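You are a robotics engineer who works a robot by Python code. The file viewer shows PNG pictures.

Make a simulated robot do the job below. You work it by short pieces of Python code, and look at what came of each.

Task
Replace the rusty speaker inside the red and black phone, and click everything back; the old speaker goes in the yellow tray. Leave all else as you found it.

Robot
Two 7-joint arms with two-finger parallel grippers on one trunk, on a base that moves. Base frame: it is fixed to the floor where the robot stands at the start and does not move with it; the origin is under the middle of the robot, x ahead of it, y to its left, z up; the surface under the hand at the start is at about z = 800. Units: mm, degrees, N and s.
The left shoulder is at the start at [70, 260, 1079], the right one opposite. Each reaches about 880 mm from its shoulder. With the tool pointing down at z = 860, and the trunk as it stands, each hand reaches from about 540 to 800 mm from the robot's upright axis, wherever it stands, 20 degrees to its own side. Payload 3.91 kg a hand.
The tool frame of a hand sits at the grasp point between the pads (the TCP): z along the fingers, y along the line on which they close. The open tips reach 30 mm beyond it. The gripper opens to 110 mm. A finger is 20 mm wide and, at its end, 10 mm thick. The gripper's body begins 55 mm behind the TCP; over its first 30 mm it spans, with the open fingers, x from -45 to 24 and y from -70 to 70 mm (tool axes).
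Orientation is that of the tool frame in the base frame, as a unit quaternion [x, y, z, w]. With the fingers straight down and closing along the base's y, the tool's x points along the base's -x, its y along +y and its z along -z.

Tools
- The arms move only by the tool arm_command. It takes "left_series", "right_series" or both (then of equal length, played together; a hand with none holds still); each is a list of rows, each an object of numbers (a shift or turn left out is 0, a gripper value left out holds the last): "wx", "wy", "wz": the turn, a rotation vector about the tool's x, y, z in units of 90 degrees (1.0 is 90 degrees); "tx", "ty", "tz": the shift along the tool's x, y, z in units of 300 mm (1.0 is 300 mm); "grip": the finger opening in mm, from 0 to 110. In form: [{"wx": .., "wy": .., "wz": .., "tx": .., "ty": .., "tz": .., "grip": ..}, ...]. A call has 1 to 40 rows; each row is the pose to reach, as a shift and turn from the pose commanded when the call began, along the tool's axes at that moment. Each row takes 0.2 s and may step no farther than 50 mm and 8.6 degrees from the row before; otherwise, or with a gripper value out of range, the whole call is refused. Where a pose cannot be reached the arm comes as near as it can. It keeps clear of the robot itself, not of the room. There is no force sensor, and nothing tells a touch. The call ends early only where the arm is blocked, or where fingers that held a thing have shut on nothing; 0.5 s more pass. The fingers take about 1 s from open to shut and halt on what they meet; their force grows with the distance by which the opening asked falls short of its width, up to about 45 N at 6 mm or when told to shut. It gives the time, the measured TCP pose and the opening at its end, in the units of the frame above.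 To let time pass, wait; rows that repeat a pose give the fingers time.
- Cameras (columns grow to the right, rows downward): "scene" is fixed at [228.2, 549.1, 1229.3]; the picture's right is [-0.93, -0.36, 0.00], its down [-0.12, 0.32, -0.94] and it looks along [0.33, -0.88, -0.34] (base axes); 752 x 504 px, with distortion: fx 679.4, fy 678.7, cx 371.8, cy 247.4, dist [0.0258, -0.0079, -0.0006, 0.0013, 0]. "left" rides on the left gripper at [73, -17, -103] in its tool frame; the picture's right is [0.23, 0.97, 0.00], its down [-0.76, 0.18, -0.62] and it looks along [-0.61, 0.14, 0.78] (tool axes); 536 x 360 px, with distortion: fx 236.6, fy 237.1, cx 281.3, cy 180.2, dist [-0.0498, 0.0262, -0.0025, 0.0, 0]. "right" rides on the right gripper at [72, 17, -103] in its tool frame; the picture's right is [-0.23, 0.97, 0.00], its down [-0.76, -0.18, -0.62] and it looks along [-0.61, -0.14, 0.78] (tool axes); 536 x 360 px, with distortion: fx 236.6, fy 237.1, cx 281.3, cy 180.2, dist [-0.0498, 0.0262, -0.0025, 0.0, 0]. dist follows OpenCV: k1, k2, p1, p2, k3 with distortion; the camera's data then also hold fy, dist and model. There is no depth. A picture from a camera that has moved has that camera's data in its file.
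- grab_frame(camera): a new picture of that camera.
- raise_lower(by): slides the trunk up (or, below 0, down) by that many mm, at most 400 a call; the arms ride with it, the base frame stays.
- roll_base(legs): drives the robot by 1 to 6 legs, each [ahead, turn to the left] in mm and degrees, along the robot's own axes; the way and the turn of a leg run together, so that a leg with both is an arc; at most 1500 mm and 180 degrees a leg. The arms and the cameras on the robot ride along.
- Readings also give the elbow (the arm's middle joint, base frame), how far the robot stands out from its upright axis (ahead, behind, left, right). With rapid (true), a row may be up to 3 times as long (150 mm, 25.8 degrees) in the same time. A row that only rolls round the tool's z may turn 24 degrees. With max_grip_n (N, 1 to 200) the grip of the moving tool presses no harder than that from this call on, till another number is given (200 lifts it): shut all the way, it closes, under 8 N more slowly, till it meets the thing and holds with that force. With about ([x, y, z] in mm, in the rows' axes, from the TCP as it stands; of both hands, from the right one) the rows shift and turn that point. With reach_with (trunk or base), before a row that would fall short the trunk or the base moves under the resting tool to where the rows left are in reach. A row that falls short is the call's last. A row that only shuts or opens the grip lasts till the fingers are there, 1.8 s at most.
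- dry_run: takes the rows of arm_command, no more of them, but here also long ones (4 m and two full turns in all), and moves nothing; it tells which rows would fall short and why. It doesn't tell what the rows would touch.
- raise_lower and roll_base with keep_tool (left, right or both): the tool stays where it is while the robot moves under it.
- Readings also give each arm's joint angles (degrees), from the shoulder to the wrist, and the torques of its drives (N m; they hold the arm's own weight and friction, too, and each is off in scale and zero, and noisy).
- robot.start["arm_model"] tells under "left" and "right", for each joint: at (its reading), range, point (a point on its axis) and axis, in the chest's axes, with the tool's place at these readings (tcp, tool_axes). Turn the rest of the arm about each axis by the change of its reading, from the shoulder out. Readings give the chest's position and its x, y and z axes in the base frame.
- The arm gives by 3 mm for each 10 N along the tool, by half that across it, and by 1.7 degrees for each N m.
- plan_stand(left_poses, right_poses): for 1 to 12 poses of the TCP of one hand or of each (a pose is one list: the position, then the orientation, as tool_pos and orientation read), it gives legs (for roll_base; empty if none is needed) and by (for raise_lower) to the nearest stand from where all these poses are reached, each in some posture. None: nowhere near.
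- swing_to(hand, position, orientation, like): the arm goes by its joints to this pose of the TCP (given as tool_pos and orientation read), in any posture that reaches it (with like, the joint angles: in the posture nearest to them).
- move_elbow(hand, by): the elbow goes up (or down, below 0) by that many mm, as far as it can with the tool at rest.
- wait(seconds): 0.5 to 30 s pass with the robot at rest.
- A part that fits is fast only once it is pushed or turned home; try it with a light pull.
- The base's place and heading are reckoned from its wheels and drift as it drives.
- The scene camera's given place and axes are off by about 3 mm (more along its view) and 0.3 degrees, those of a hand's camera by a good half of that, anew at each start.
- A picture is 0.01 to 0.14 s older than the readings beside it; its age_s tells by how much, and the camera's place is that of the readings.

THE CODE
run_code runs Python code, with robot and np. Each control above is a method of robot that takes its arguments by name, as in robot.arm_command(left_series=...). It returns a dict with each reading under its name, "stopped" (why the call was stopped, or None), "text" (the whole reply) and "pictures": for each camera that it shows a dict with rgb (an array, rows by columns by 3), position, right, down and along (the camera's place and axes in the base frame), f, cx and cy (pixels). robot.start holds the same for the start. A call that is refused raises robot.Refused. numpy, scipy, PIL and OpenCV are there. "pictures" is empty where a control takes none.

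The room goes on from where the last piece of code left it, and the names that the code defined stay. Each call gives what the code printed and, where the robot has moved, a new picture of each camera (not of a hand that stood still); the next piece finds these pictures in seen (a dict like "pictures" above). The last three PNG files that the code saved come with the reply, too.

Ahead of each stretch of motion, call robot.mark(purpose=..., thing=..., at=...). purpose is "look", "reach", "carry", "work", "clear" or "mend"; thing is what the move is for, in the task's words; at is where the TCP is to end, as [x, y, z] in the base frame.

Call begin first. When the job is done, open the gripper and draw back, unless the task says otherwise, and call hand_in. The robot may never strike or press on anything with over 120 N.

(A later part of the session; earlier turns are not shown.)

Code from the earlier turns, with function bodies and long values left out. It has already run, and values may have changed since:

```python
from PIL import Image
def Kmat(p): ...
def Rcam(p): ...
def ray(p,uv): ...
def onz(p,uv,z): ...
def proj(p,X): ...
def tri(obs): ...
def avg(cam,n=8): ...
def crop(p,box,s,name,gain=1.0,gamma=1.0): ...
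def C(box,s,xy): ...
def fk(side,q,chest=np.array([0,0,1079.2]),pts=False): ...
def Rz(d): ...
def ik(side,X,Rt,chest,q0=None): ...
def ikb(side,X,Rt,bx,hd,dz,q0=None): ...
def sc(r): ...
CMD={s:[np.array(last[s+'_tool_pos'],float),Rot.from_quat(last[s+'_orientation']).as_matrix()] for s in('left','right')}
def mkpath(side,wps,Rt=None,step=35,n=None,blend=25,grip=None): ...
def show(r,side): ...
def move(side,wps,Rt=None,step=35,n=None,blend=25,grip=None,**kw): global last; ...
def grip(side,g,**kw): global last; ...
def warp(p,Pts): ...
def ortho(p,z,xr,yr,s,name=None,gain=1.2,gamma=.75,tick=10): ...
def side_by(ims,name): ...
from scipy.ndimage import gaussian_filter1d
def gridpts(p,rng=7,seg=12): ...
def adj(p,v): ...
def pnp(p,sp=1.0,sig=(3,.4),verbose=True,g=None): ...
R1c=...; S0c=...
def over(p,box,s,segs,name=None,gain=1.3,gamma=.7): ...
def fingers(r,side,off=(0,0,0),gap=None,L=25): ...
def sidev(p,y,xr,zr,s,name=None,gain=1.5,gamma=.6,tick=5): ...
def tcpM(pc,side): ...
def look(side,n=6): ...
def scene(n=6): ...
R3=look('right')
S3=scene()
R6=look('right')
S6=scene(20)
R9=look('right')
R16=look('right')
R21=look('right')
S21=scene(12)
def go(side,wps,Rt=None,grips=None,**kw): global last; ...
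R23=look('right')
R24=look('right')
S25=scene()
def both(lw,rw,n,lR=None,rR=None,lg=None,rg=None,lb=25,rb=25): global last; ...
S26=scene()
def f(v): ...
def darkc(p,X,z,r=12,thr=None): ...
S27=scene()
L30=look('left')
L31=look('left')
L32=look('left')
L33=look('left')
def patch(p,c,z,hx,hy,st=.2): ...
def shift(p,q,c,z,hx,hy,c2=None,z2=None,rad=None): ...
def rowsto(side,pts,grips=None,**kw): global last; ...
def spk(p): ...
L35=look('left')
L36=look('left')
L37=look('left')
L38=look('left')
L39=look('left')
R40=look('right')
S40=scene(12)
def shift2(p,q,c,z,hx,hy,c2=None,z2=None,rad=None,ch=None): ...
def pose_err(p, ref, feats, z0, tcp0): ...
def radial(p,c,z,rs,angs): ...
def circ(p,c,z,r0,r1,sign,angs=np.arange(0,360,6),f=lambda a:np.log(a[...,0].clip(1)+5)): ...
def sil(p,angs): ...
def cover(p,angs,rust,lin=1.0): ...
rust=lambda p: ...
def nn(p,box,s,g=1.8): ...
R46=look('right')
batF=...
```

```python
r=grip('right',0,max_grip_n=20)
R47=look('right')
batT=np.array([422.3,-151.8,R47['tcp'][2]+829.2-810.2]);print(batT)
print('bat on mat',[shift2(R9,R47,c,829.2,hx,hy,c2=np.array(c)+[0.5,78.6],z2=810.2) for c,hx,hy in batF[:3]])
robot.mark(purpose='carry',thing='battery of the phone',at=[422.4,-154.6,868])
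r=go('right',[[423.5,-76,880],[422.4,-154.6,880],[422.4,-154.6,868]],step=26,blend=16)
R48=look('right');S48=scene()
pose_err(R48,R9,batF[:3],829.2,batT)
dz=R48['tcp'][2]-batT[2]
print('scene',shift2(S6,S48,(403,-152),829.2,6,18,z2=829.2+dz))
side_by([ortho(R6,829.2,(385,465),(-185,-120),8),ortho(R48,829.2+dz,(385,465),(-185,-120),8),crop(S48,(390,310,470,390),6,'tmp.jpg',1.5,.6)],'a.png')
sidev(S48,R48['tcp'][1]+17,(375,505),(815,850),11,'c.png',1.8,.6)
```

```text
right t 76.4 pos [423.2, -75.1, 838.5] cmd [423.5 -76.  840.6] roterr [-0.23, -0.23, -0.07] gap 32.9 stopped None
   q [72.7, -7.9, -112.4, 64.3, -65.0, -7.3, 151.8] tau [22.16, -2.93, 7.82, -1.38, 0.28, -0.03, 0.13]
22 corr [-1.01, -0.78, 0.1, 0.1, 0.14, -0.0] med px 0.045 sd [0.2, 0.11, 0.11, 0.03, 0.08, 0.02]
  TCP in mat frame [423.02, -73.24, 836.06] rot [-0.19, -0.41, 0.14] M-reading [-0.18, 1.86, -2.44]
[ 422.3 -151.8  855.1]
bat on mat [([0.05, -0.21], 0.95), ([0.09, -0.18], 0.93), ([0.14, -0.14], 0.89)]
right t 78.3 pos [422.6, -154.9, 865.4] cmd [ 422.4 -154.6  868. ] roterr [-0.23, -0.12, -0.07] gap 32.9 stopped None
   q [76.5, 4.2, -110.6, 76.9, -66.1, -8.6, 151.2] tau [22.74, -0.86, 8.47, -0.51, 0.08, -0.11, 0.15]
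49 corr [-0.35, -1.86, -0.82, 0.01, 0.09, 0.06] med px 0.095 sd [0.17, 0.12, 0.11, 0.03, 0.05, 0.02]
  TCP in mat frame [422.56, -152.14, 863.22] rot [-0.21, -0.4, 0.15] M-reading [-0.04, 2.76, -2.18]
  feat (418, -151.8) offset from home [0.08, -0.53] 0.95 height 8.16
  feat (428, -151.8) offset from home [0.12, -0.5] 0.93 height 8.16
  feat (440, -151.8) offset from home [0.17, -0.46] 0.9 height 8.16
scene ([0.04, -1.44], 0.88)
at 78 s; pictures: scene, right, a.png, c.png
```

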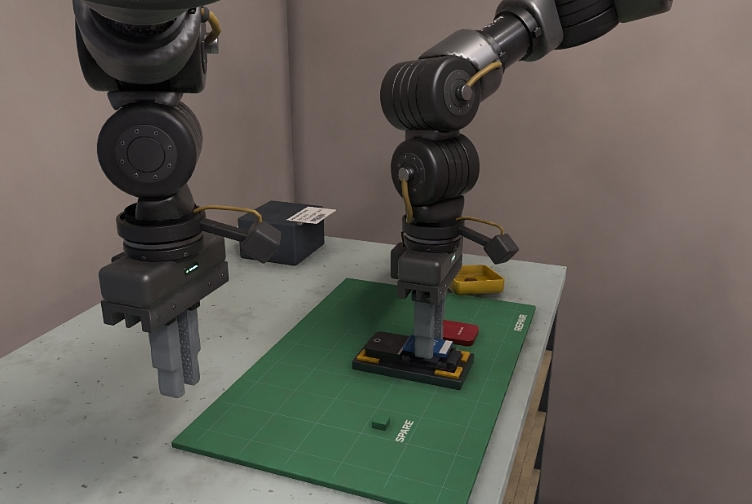

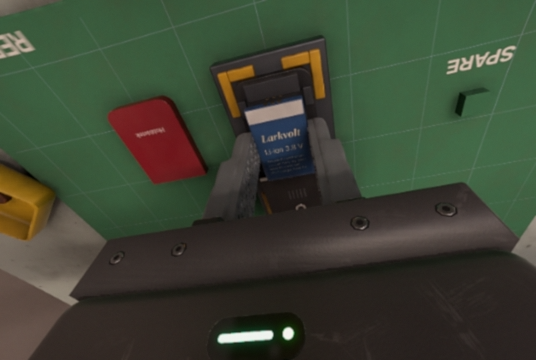

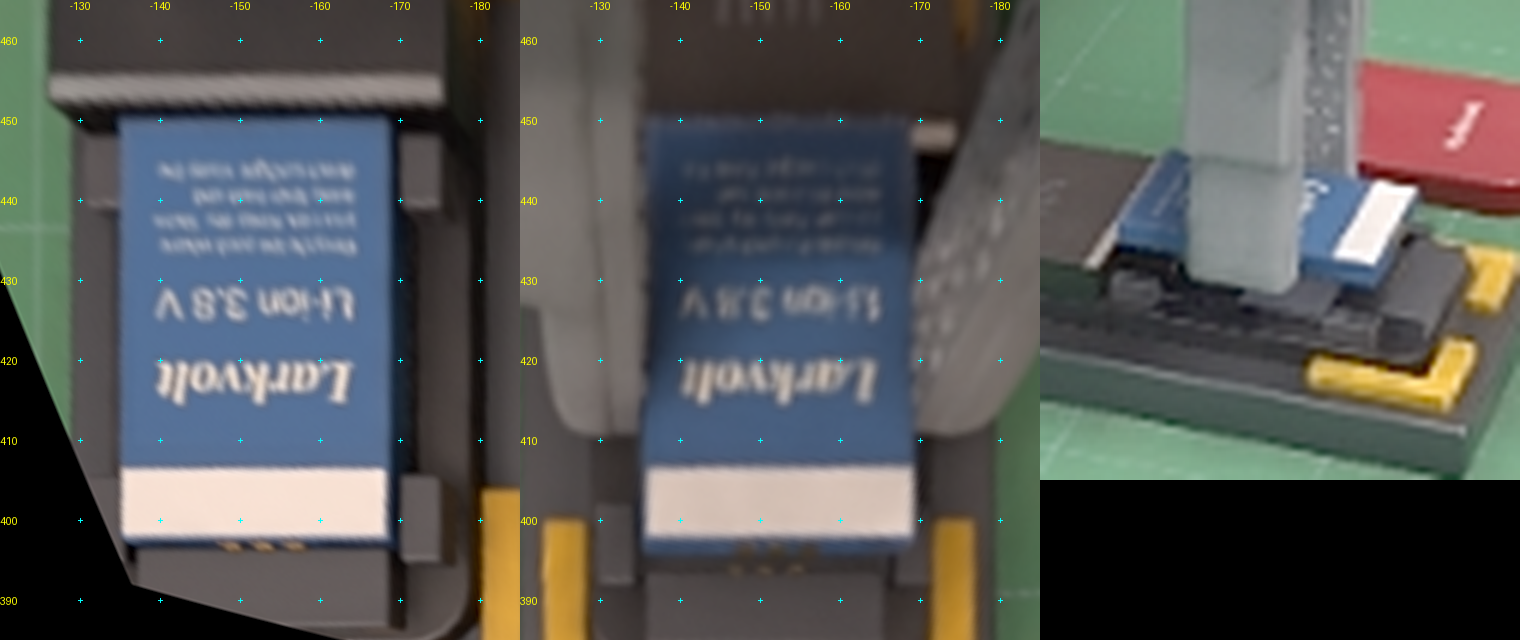

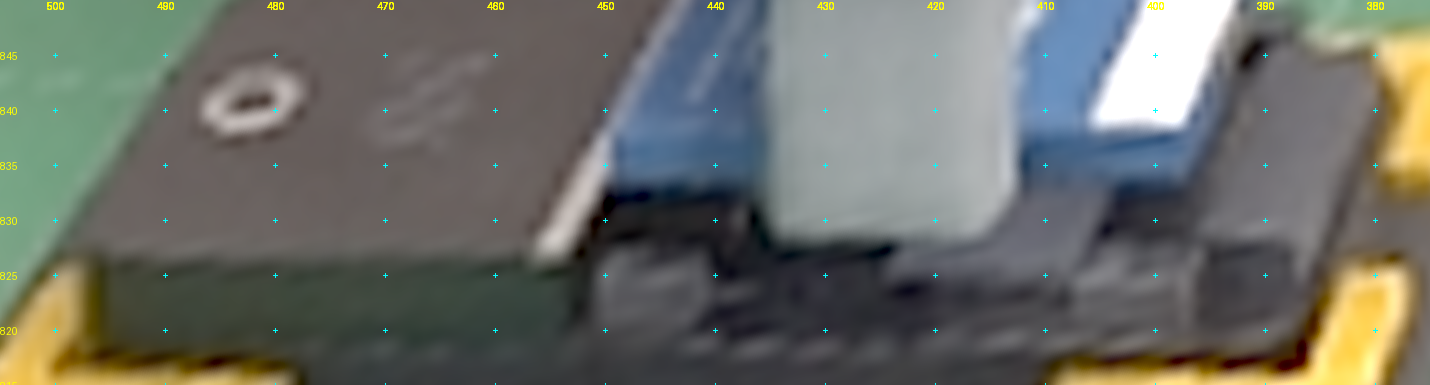

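```python
robot.mark(purpose='carry',thing='battery of the phone',at=[422.5,-154.25,859.3])
r=rowsto('right',[[422.5,-154.25,z] for z in(866.5,863,859.3)])
R49=look('right');S49=scene()
print([shift2(R9,R49,c,829.2,hx,hy) for c,hx,hy in batF[:3]],'scene',shift2(S6,S49,(403,-152),829.2,6,18))
if R49['tcp'][2]<856.6:
    robot.mark(purpose='work',thing='battery of the phone (click home)',at=[422.4,-154.25,854.3])
    r=rowsto('right',[[422.4,-154.25,z] for z in(856.5,854.3)])
    R50=look('right');S50=scene()
    print([shift2(R9,R50,c,829.2,hx,hy) for c,hx,hy in batF[:3]],'scene',shift2(S6,S50,(403,-152),829.2,6,18))
    side_by([crop(p,(390,320,470,390),9,'tmp.jpg',1.5,.6) for p in(S6,S50)],'a.png')
```

```text
right t 79.2 pos [423.0, -154.2, 858.5] cmd [ 422.5 -154.2  859.3] roterr [-0.23, -0.23, -0.07] gap 32.9 stopped None
   q [75.7, 3.8, -110.9, 75.5, -65.5, -8.8, 150.3] tau [22.76, -1.27, 8.1, -0.34, 0.19, -0.03, 0.24]
41 corr [0.08, -1.2, -0.23, 0.02, 0.01, 0.02] med px 0.105 sd [0.18, 0.12, 0.11, 0.03, 0.06, 0.02]
  TCP in mat frame [422.89, -151.88, 856.04] rot [-0.23, -0.41, 0.1] M-reading [-0.11, 2.32, -2.46]
[([0.92, -0.39], 0.94), ([1.04, -0.37], 0.91), ([1.17, -0.36], 0.89)] scene ([0.88, -3.09], 0.94)
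right t 79.9 pos [423.6, -154.1, 859.3] cmd [ 422.4 -154.2  854.3] roterr [-0.23, -0.34, -0.07] gap 32.9 stopped None
   q [75.5, 3.7, -111.0, 75.0, -65.4, -8.8, 149.9] tau [18.04, -0.92, 6.24, -1.13, 0.59, 0.12, 0.1]
41 corr [0.18, -0.91, -0.54, 0.04, 0.02, 0.03] med px 0.106 sd [0.18, 0.12, 0.11, 0.03, 0.06, 0.02]
  TCP in mat frame [422.63, -151.66, 854.7] rot [-0.27, -0.54, 0.09] M-reading [-0.97, 2.44, -4.6]
[([0.02, -0.03], 0.95), ([0.04, -0.02], 0.93), ([0.09, -0.01], 0.89)] scene ([-0.03, 0.11], 0.98)
at 80 s; pictures: scene, right, a.png
```

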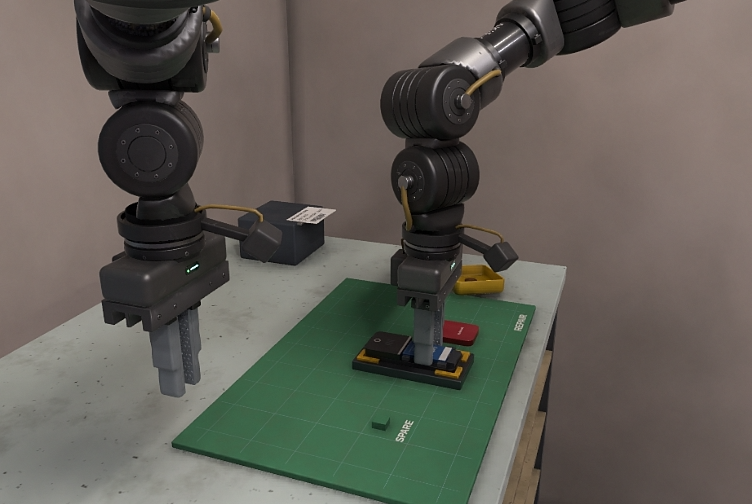

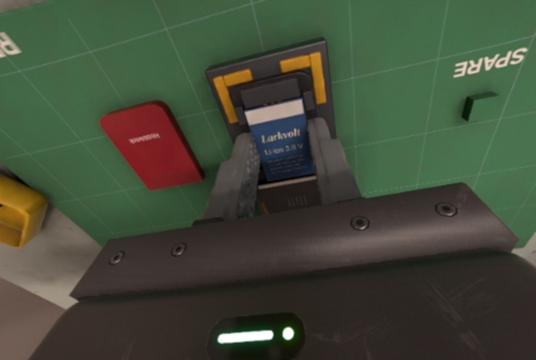

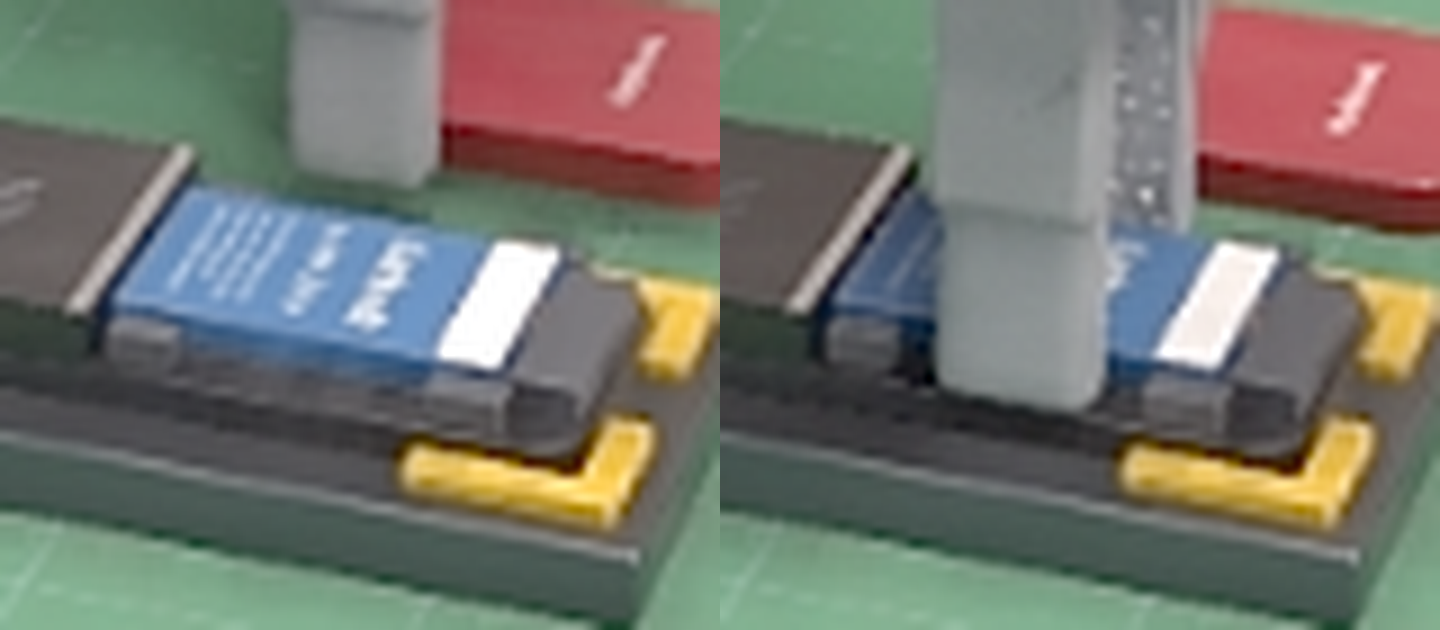

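```python
robot.mark(purpose='work',thing='battery of the phone (light pull)',at=[422.6,-154.3,860.4])
r=rowsto('right',[[422.6,-154.3,z] for z in(857.5,859.5,860.4)])
R51=look('right');S51=scene()
sb=shift2(S6,S51,(403,-152),829.2,6,18)
print([shift2(R9,R51,c,829.2,hx,hy) for c,hx,hy in batF[:3]],'scene',sb)
if abs(sb[0][1])<0.4:
    robot.mark(purpose='clear',thing='battery of the phone',at=[422.6,-154.3,859.8])
    r=rowsto('right',[[422.6,-154.3,859.6]]*2,grips=[None,44])
    robot.mark(purpose='reach',thing='red back cover',at=[419,-250.3,841])
    r=go('right',[[422.6,-154.3,880],[419,-250.3,880],[419,-250.3,841]],grips=[44,64],step=26,blend=16)
    R52=look('right');S52=scene()
    print('bat',[shift2(R6,R52,c,829.2,hx,hy) for c,hx,hy in batF[:3]],shift2(S6,S52,(403,-152),829.2,6,18),'cap',shift2(S6,S52,(482,-152),831.3,12,12))
    redF=[((405.5,-151.8),4,14),((389,-132),6,6),((389,-171.5),6,6)]
    print('red on mat',[shift2(R3,R52,c,831.3,hx,hy,c2=np.array(c)+[0.3,-95.9],z2=813.7) for c,hx,hy in redF[:1]])
    side_by([ortho(R3,831.3,(375,465),(-190,-115),7),ortho(R52,813.7,(375,465),(-286,-211),7),crop(S52,(345,290,495,400),3.5,'tmp.jpg',1.5,.6)],'a.png')
```

```text
right t 80.5 pos [423.7, -154.2, 859.3] cmd [ 422.6 -154.3  860.4] roterr [-0.23, -0.12, -0.07] gap 32.9 stopped None
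   q [75.6, 3.8, -110.8, 75.4, -65.5, -8.9, 150.1] tau [23.44, -0.92, 9.02, -0.18, 0.24, -0.24, 0.16]
41 corr [-0.75, -2.12, 0.62, 0.06, 0.04, 0.01] med px 0.101 sd [0.18, 0.12, 0.11, 0.03, 0.06, 0.02]
  TCP in mat frame [422.71, -151.67, 854.72] rot [-0.24, -0.43, 0.13] M-reading [-0.99, 2.53, -4.58]
[([0.07, -0.03], 0.95), ([0.08, -0.01], 0.93), ([0.1, 0.0], 0.9)] scene ([0.01, -0.06], 0.99)
right t 81.2 pos [422.8, -154.8, 858.8] cmd [ 422.6 -154.3  859.6] roterr [-0.23, -0.12, -0.07] gap 44.2 stopped None
   q [75.6, 3.8, -110.8, 75.3, -65.6, -8.8, 150.1] tau [22.85, -0.32, 7.7, -0.49, 0.12, -0.02, 0.21]
right t 83.3 pos [419.4, -251.5, 838.9] cmd [ 419.  -250.3  841. ] roterr [-0.23, -0.12, -0.07] gap 64.2 stopped None
   q [75.8, 15.2, -113.9, 78.5, -60.4, -8.4, 141.8] tau [22.8, 0.39, 8.1, -0.38, 0.12, -0.17, 0.24]
11 corr [-0.62, -0.79, -0.22, -0.05, 0.12, 0.04] med px 0.036 sd [0.5, 0.18, 0.2, 0.06, 0.15, 0.09]
  TCP in mat frame [418.69, -247.88, 837.08] rot [-0.26, -0.35, 0.13] M-reading [-0.71, 3.62, -1.82]
bat [([0.1, -0.04], 0.98), ([0.06, -0.03], 0.96), ([0.07, 0.02], 0.95)] ([-0.0, 0.0], 1.0) cap ([-0.03, -0.0], 0.99)
red on mat [([0.02, 0.09], 0.98)]
at 83 s; pictures: scene, right, a.png
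```

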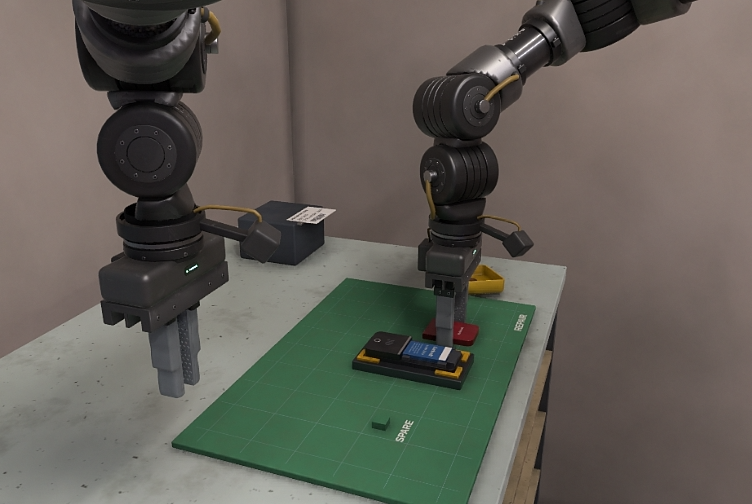

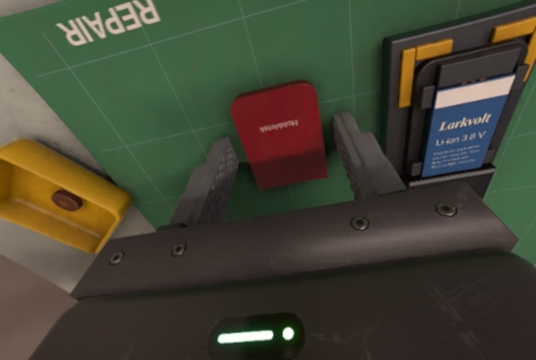

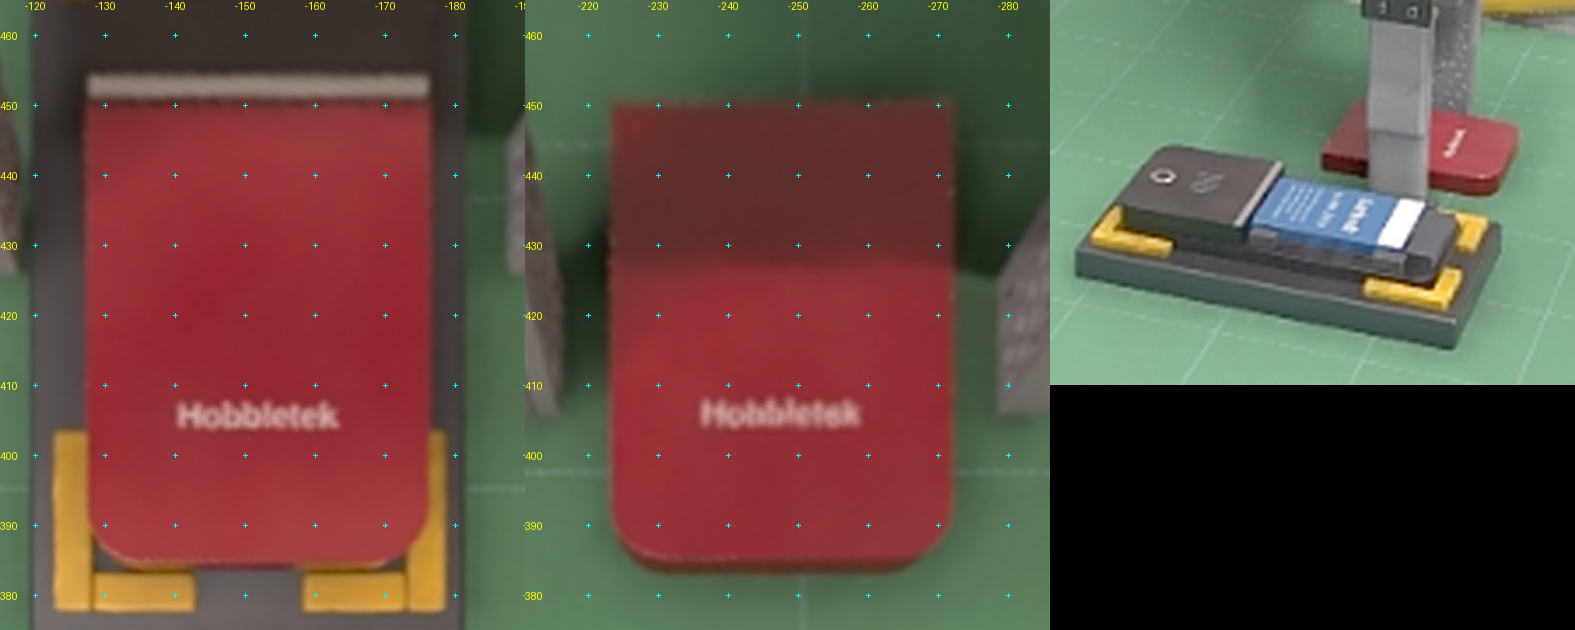

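```python
r=grip('right',0,max_grip_n=25)
R53=look('right')
redT=np.array([418.4,-151.8,R53['tcp'][2]+831.3-813.7]);print(redT)
robot.mark(purpose='carry',thing='red back cover',at=[418.1,-154.7,868.5])
r=go('right',[[419,-250.3,882],[418.1,-154.7,882],[418.1,-154.7,869]],step=26,blend=16)
R54=look('right');S54=scene()
pose_err(R54,R3,redF[:1],831.3,redT)
dz=R54['tcp'][2]-redT[2]
def red_edges(p,z):
    out={}
    def e(c,ax,sg):
        a=patch(p,c,z,*((3,3) if ax==0 else (3,3)),st=.1);v=(a[...,0]-1.4*a[...,1]).mean(1-ax);g=-sg*gaussian_filter1d(v,4,order=1,mode='nearest');w=np.clip(g-.5*g.max(),0,None)
        return round(float(c[ax]-3+.1*(w*np.arange(len(w))).sum()/w.sum()),2)
    return dict(far=[e((451,y),0,1) for y in(-136,-152,-168)],left=[e((x,-127.3),1,1) for x in(397,402)],right=[e((x,-176.3),1,-1) for x in(397,402,440,446)])
print(red_edges(R3,831.3));print(red_edges(R54,831.3+dz))
print('scene',shift2(S3,S54,(398,-152),831.3,3,22,z2=831.3+dz),shift2(S3,S54,(405.5,-158),831.3,3,8,z2=831.3+dz))
side_by([ortho(R3,831.3,(375,465),(-190,-115),7),ortho(R54,831.3+dz,(375,465),(-190,-115),7),crop(S54,(390,310,470,390),6,'tmp.jpg',1.5,.6)],'a.png')
sidev(S54,R54['tcp'][1]+24.4,(375,505),(815,850),11,'c.png',1.8,.6)
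```

```text
right t 84.9 pos [419.8, -251.7, 838.6] cmd [ 419.  -250.3  841. ] roterr [-0.11, -0.11, -0.07] gap 48.4 stopped None
   q [75.7, 15.2, -113.9, 78.3, -60.4, -8.3, 141.7] tau [23.05, 0.19, 7.75, -0.62, 0.26, -0.11, 0.21]
11 corr [-0.92, -0.85, -0.1, -0.04, 0.1, 0.03] med px 0.056 sd [0.48, 0.19, 0.19, 0.06, 0.14, 0.09]
  TCP in mat frame [418.81, -248.21, 836.81] rot [-0.23, -0.36, 0.1] M-reading [-0.99, 3.49, -1.79]
[ 418.4 -151.8  854.4]
right t 86.8 pos [418.4, -156.0, 868.4] cmd [ 418.1 -154.7  869. ] roterr [-0.23, -0.12, -0.07] gap 48.4 stopped None
   q [76.8, 4.6, -110.4, 78.2, -66.5, -8.8, 152.0] tau [22.91, -0.2, 8.44, -0.44, 0.27, -0.16, 0.19]
54 corr [-0.67, -0.47, -0.83, 0.01, 0.02, 0.02] med px 0.074 sd [0.16, 0.13, 0.11, 0.03, 0.05, 0.02]
  TCP in mat frame [418.76, -151.8, 865.5] rot [-0.23, -0.3, 0.14] M-reading [0.36, 4.2, -2.9]
  feat (405.5, -151.8) offset from home [0.21, -0.02] 0.98 height 11.09
{'far': [450.76, 450.73, 450.75], 'left': [-127.52, -127.5], 'right': [-176.28, -176.34, -176.51, -176.55]}
{'far': [450.23, 450.42, 450.44], 'left': [-127.65, -127.44], 'right': [-176.86, -176.83, -176.53, -176.58]}
scene ([0.38, 0.6], 0.59) ([0.19, 0.75], 0.98)
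at 87 s; pictures: scene, right, a.png, c.png
```

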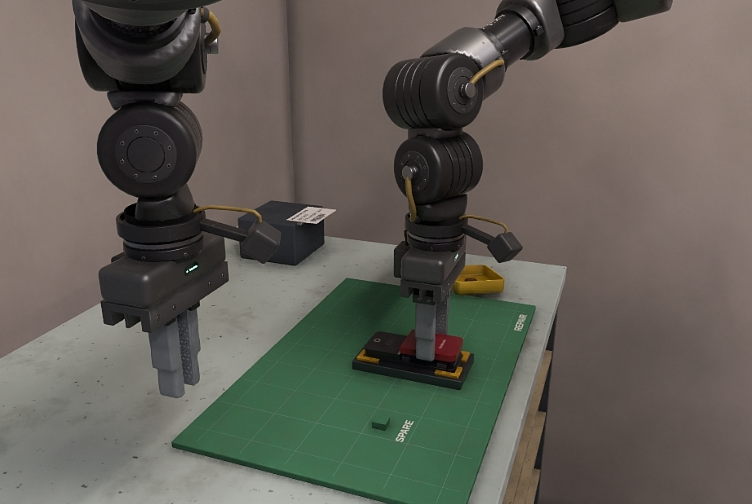

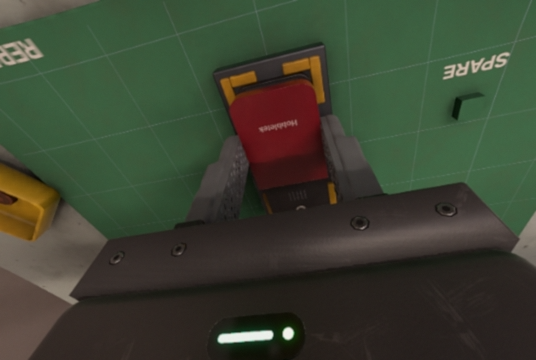

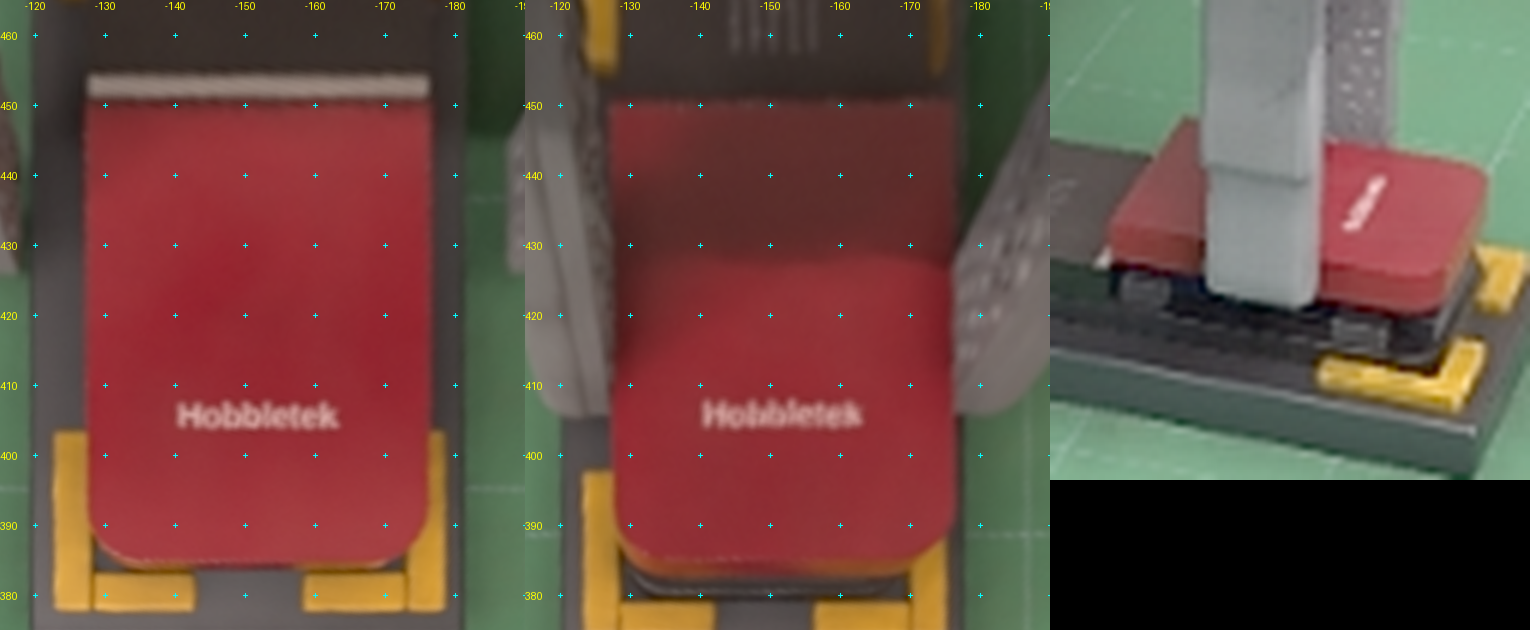

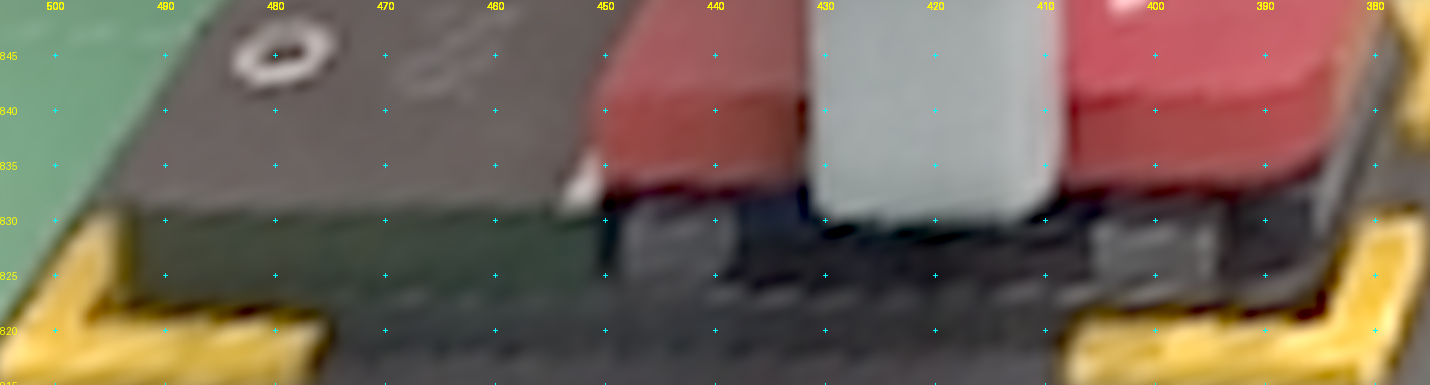

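```python
def redchk(R,S): print('red: hand',shift2(R3,R,(405.5,-151.8),831.3,4,14),'scene',shift2(S3,S,(405.5,-158),831.3,3,8),red_edges(R,831.3)['far'])
robot.mark(purpose='carry',thing='red back cover',at=[417.6,-154.65,858.5])
r=rowsto('right',[[417.6,-154.65,z] for z in(868,865,861.5,858.5)])
R55=look('right');S55=scene();redchk(R55,S55)
if R55['tcp'][2]<857:
    robot.mark(purpose='work',thing='red back cover (click home)',at=[417.6,-154.65,852.8])
    r=rowsto('right',[[417.6,-154.65,z] for z in(855.5,852.8)])
    R56=look('right');S56=scene();redchk(R56,S56)
    side_by([crop(p,(390,320,470,390),9,'tmp.jpg',1.5,.6) for p in(S0c,S56)],'a.png')
```

```text
right t 87.9 pos [418.8, -153.1, 858.1] cmd [ 417.6 -154.7  858.5] roterr [-0.23, -0.12, 0.04] gap 48.4 stopped None
   q [75.6, 4.2, -110.9, 76.7, -65.6, -9.2, 150.9] tau [21.68, -0.7, 7.78, -0.97, 0.36, -0.17, 0.14]
46 corr [-0.44, -0.41, -0.32, 0.04, 0.07, -0.02] med px 0.089 sd [0.18, 0.13, 0.11, 0.03, 0.06, 0.02]
  TCP in mat frame [418.29, -151.67, 855.75] rot [-0.18, -0.35, 0.19] M-reading [-0.51, 1.43, -2.35]
red: hand ([0.38, -0.03], 0.98) scene ([0.43, -2.0], 0.98) [450.91, 451.02, 451.0]
right t 88.6 pos [418.7, -153.1, 858.1] cmd [ 417.6 -154.7  852.8] roterr [-0.23, -0.23, -0.07] gap 48.4 stopped None
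   q [75.5, 4.2, -110.8, 76.3, -65.5, -9.2, 150.6] tau [15.2, -0.6, 5.07, -0.6, 0.24, 0.16, 0.16]
46 corr [-0.44, -0.32, -1.07, 0.01, 0.08, -0.03] med px 0.107 sd [0.18, 0.13, 0.11, 0.03, 0.06, 0.02]
  TCP in mat frame [418.19, -151.68, 854.97] rot [-0.21, -0.46, 0.16] M-reading [-0.51, 1.42, -3.13]
red: hand ([-0.05, 0.04], 0.98) scene ([-0.03, 0.01], 1.0) [450.79, 450.98, 451.04]
at 89 s; pictures: scene, right, a.png
```

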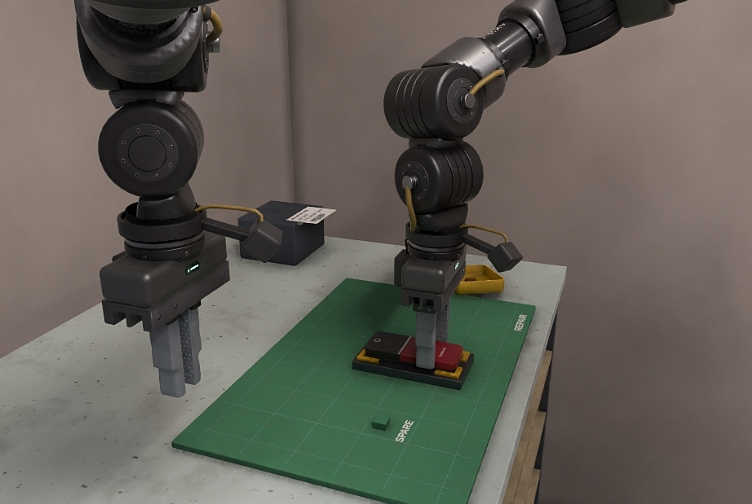

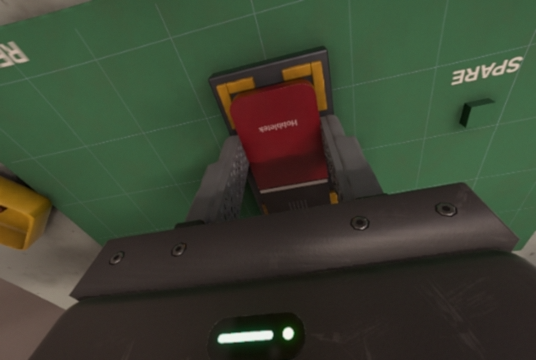

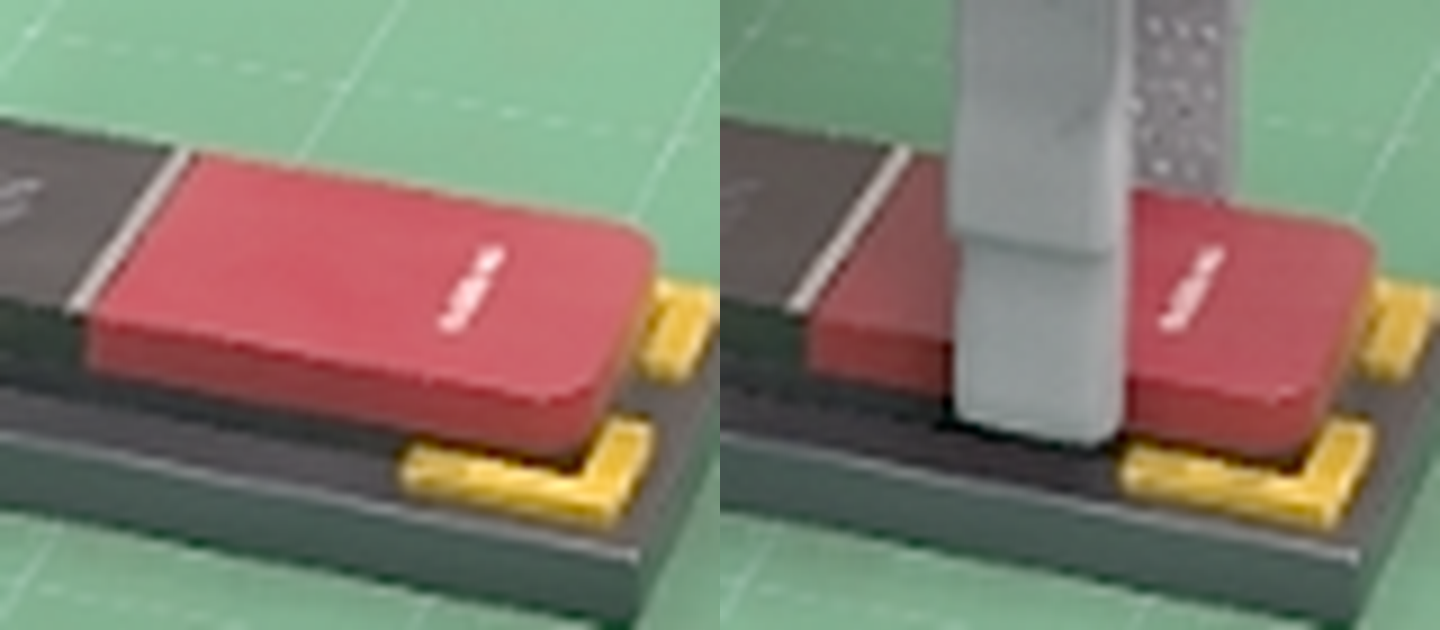

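```python
robot.mark(purpose='work',thing='red back cover (light pull)',at=[417.8,-154.65,860])
r=rowsto('right',[[417.8,-154.65,z] for z in(856.5,859,860)])
R57=look('right');S57=scene();redchk(R57,S57)
if abs(shift2(S3,S57,(405.5,-158),831.3,3,8)[0][1])<0.4:
    robot.mark(purpose='clear',thing='red and black phone',at=[430,-200,945])
    r=rowsto('right',[[417.8,-154.65,859]]*2,grips=[None,64])
    r=both([CMD['left'][0]],[[417.8,-154.65,895],[430,-200,945]],5,lg=[80],rg=[80],rb=20)
    R58=look('right');S58=scene(10);redchk(R58,S58)
    print('cap',shift2(S0c,S58,(482,-152),831.3,12,12),'red far end',shift2(S0c,S58,(440,-152),831.3,8,28))
    side_by([crop(p,(340,250,520,440),4.3,'tmp.jpg',1.4,.7) for p in(S0c,S58)],'a.png')
```

```text
right t 89.3 pos [418.8, -153.1, 858.1] cmd [ 417.8 -154.7  860. ] roterr [-0.11, -0.11, -0.07] gap 48.4 stopped None
   q [75.6, 4.3, -110.6, 76.8, -65.8, -9.4, 150.9] tau [22.87, -1.42, 7.92, -0.52, -0.04, 0.0, 0.19]
45 corr [-0.69, -0.49, -1.13, 0.04, -0.01, -0.02] med px 0.102 sd [0.18, 0.14, 0.11, 0.03, 0.06, 0.02]
  TCP in mat frame [418.24, -151.74, 855.01] rot [-0.16, -0.4, 0.18] M-reading [-0.56, 1.36, -3.09]
red: hand ([-0.0, -0.01], 0.98) scene ([0.0, 0.0], 1.0) [450.77, 451.02, 451.05]
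right t 90.0 pos [419.1, -153.1, 858.0] cmd [ 417.8 -154.7  859. ] roterr [-0.23, -0.12, -0.07] gap 64.5 stopped None
   q [75.5, 4.2, -110.6, 76.6, -65.8, -9.3, 150.8] tau [21.98, -1.61, 8.05, -0.52, 0.16, -0.07, 0.12]
left t 91.4 pos [577.5, 109.7, 931.0] cmd [580. 110. 930.] roterr [0.0, 0.11, 0.0] gap 80.5 stopped None
   q [84.2, 21.5, -108.5, 68.8, -68.9, 2.3, 150.5] tau [24.79, -0.35, 6.91, -0.67, -0.34, -0.16, -0.12]
right t 91.4 pos [430.5, -200.3, 944.3] cmd [ 430. -200.  945.] roterr [-0.11, -0.11, 0.04] gap 80.5 stopped None
   q [84.9, 11.7, -106.9, 86.8, -71.9, -4.2, 153.0] tau [23.16, -0.05, 8.77, -1.4, 0.04, -0.02, 0.17]
85 corr [-1.9, -0.63, -1.68, 0.03, -0.07, -0.13] med px 0.106 sd [0.24, 0.21, 0.17, 0.04, 0.06, 0.02]
  TCP in mat frame [429.97, -196.36, 940.39] rot [-0.13, -0.43, 0.16] M-reading [-0.53, 3.94, -3.91]
red: hand ([0.07, 0.02], 0.95) scene ([0.02, -0.02], 1.0) [450.65, 450.8, 450.95]
cap ([-0.02, -0.01], 0.94) red far end ([0.19, 0.15], 0.85)
at 91 s; pictures: scene, right, left, a.png
```

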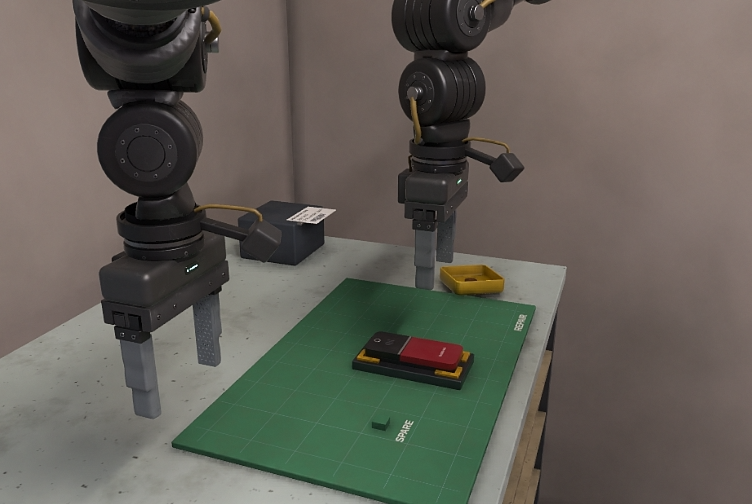

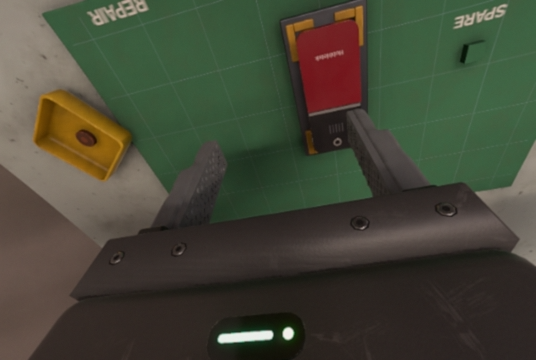

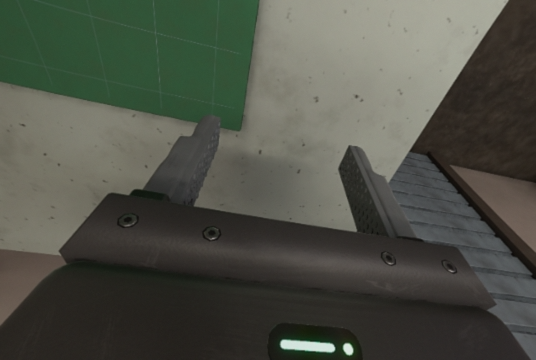

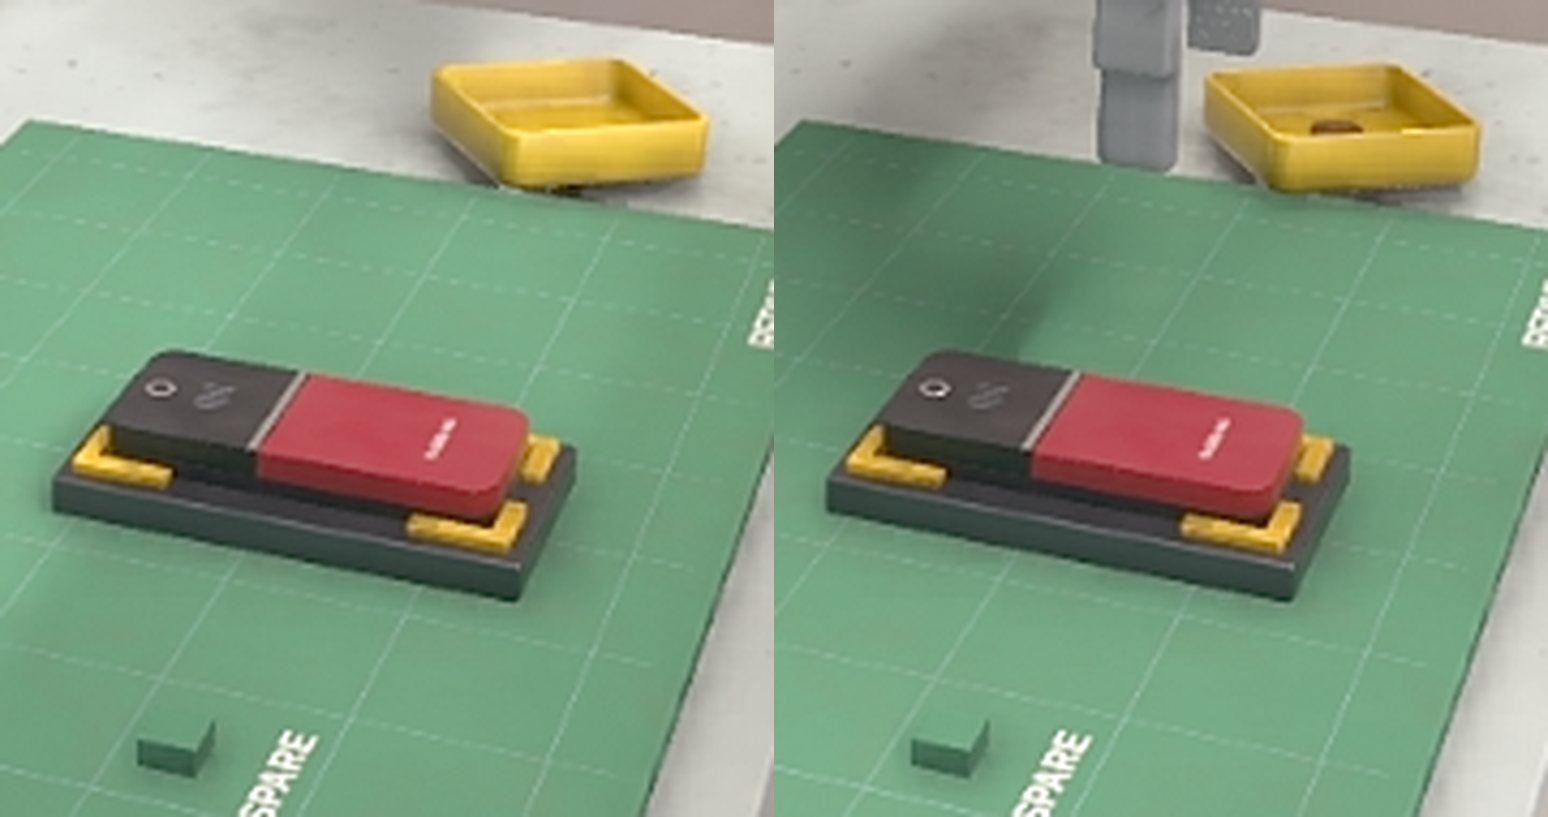

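```python
side_by([ortho(p,822,(370,495),(-495,-365),3,tick=20) for p in(R1c,R58,S0c,S58)],'a.png')
side_by([crop(p,(430,245,515,305),4.5,'tmp.jpg',1.3,.7) for p in(S25,S26,S27,S58)],'b.png')
```

```text
at 91 s; pictures: a.png, b.png
```

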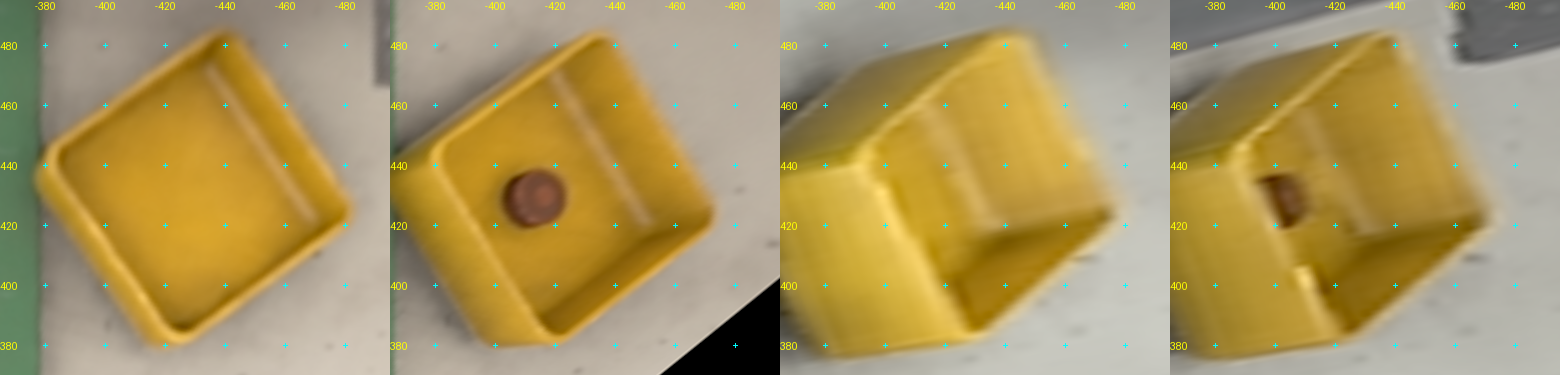

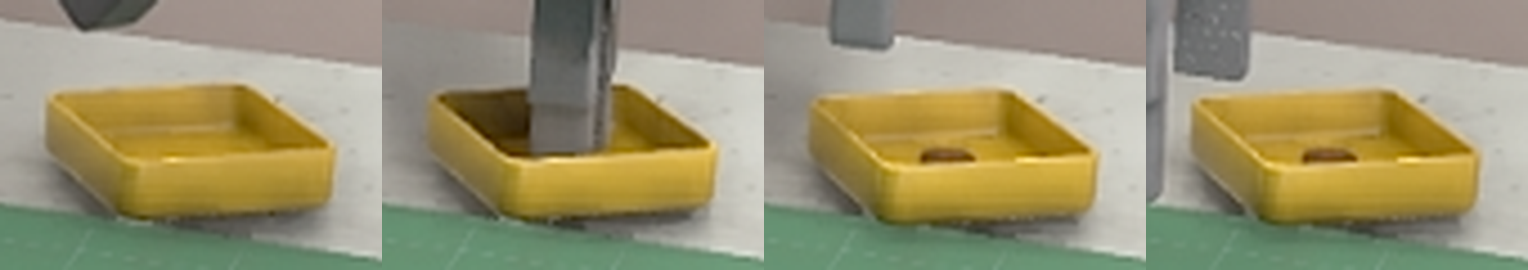

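Request:
hand_in()

```text
Handed in.
```

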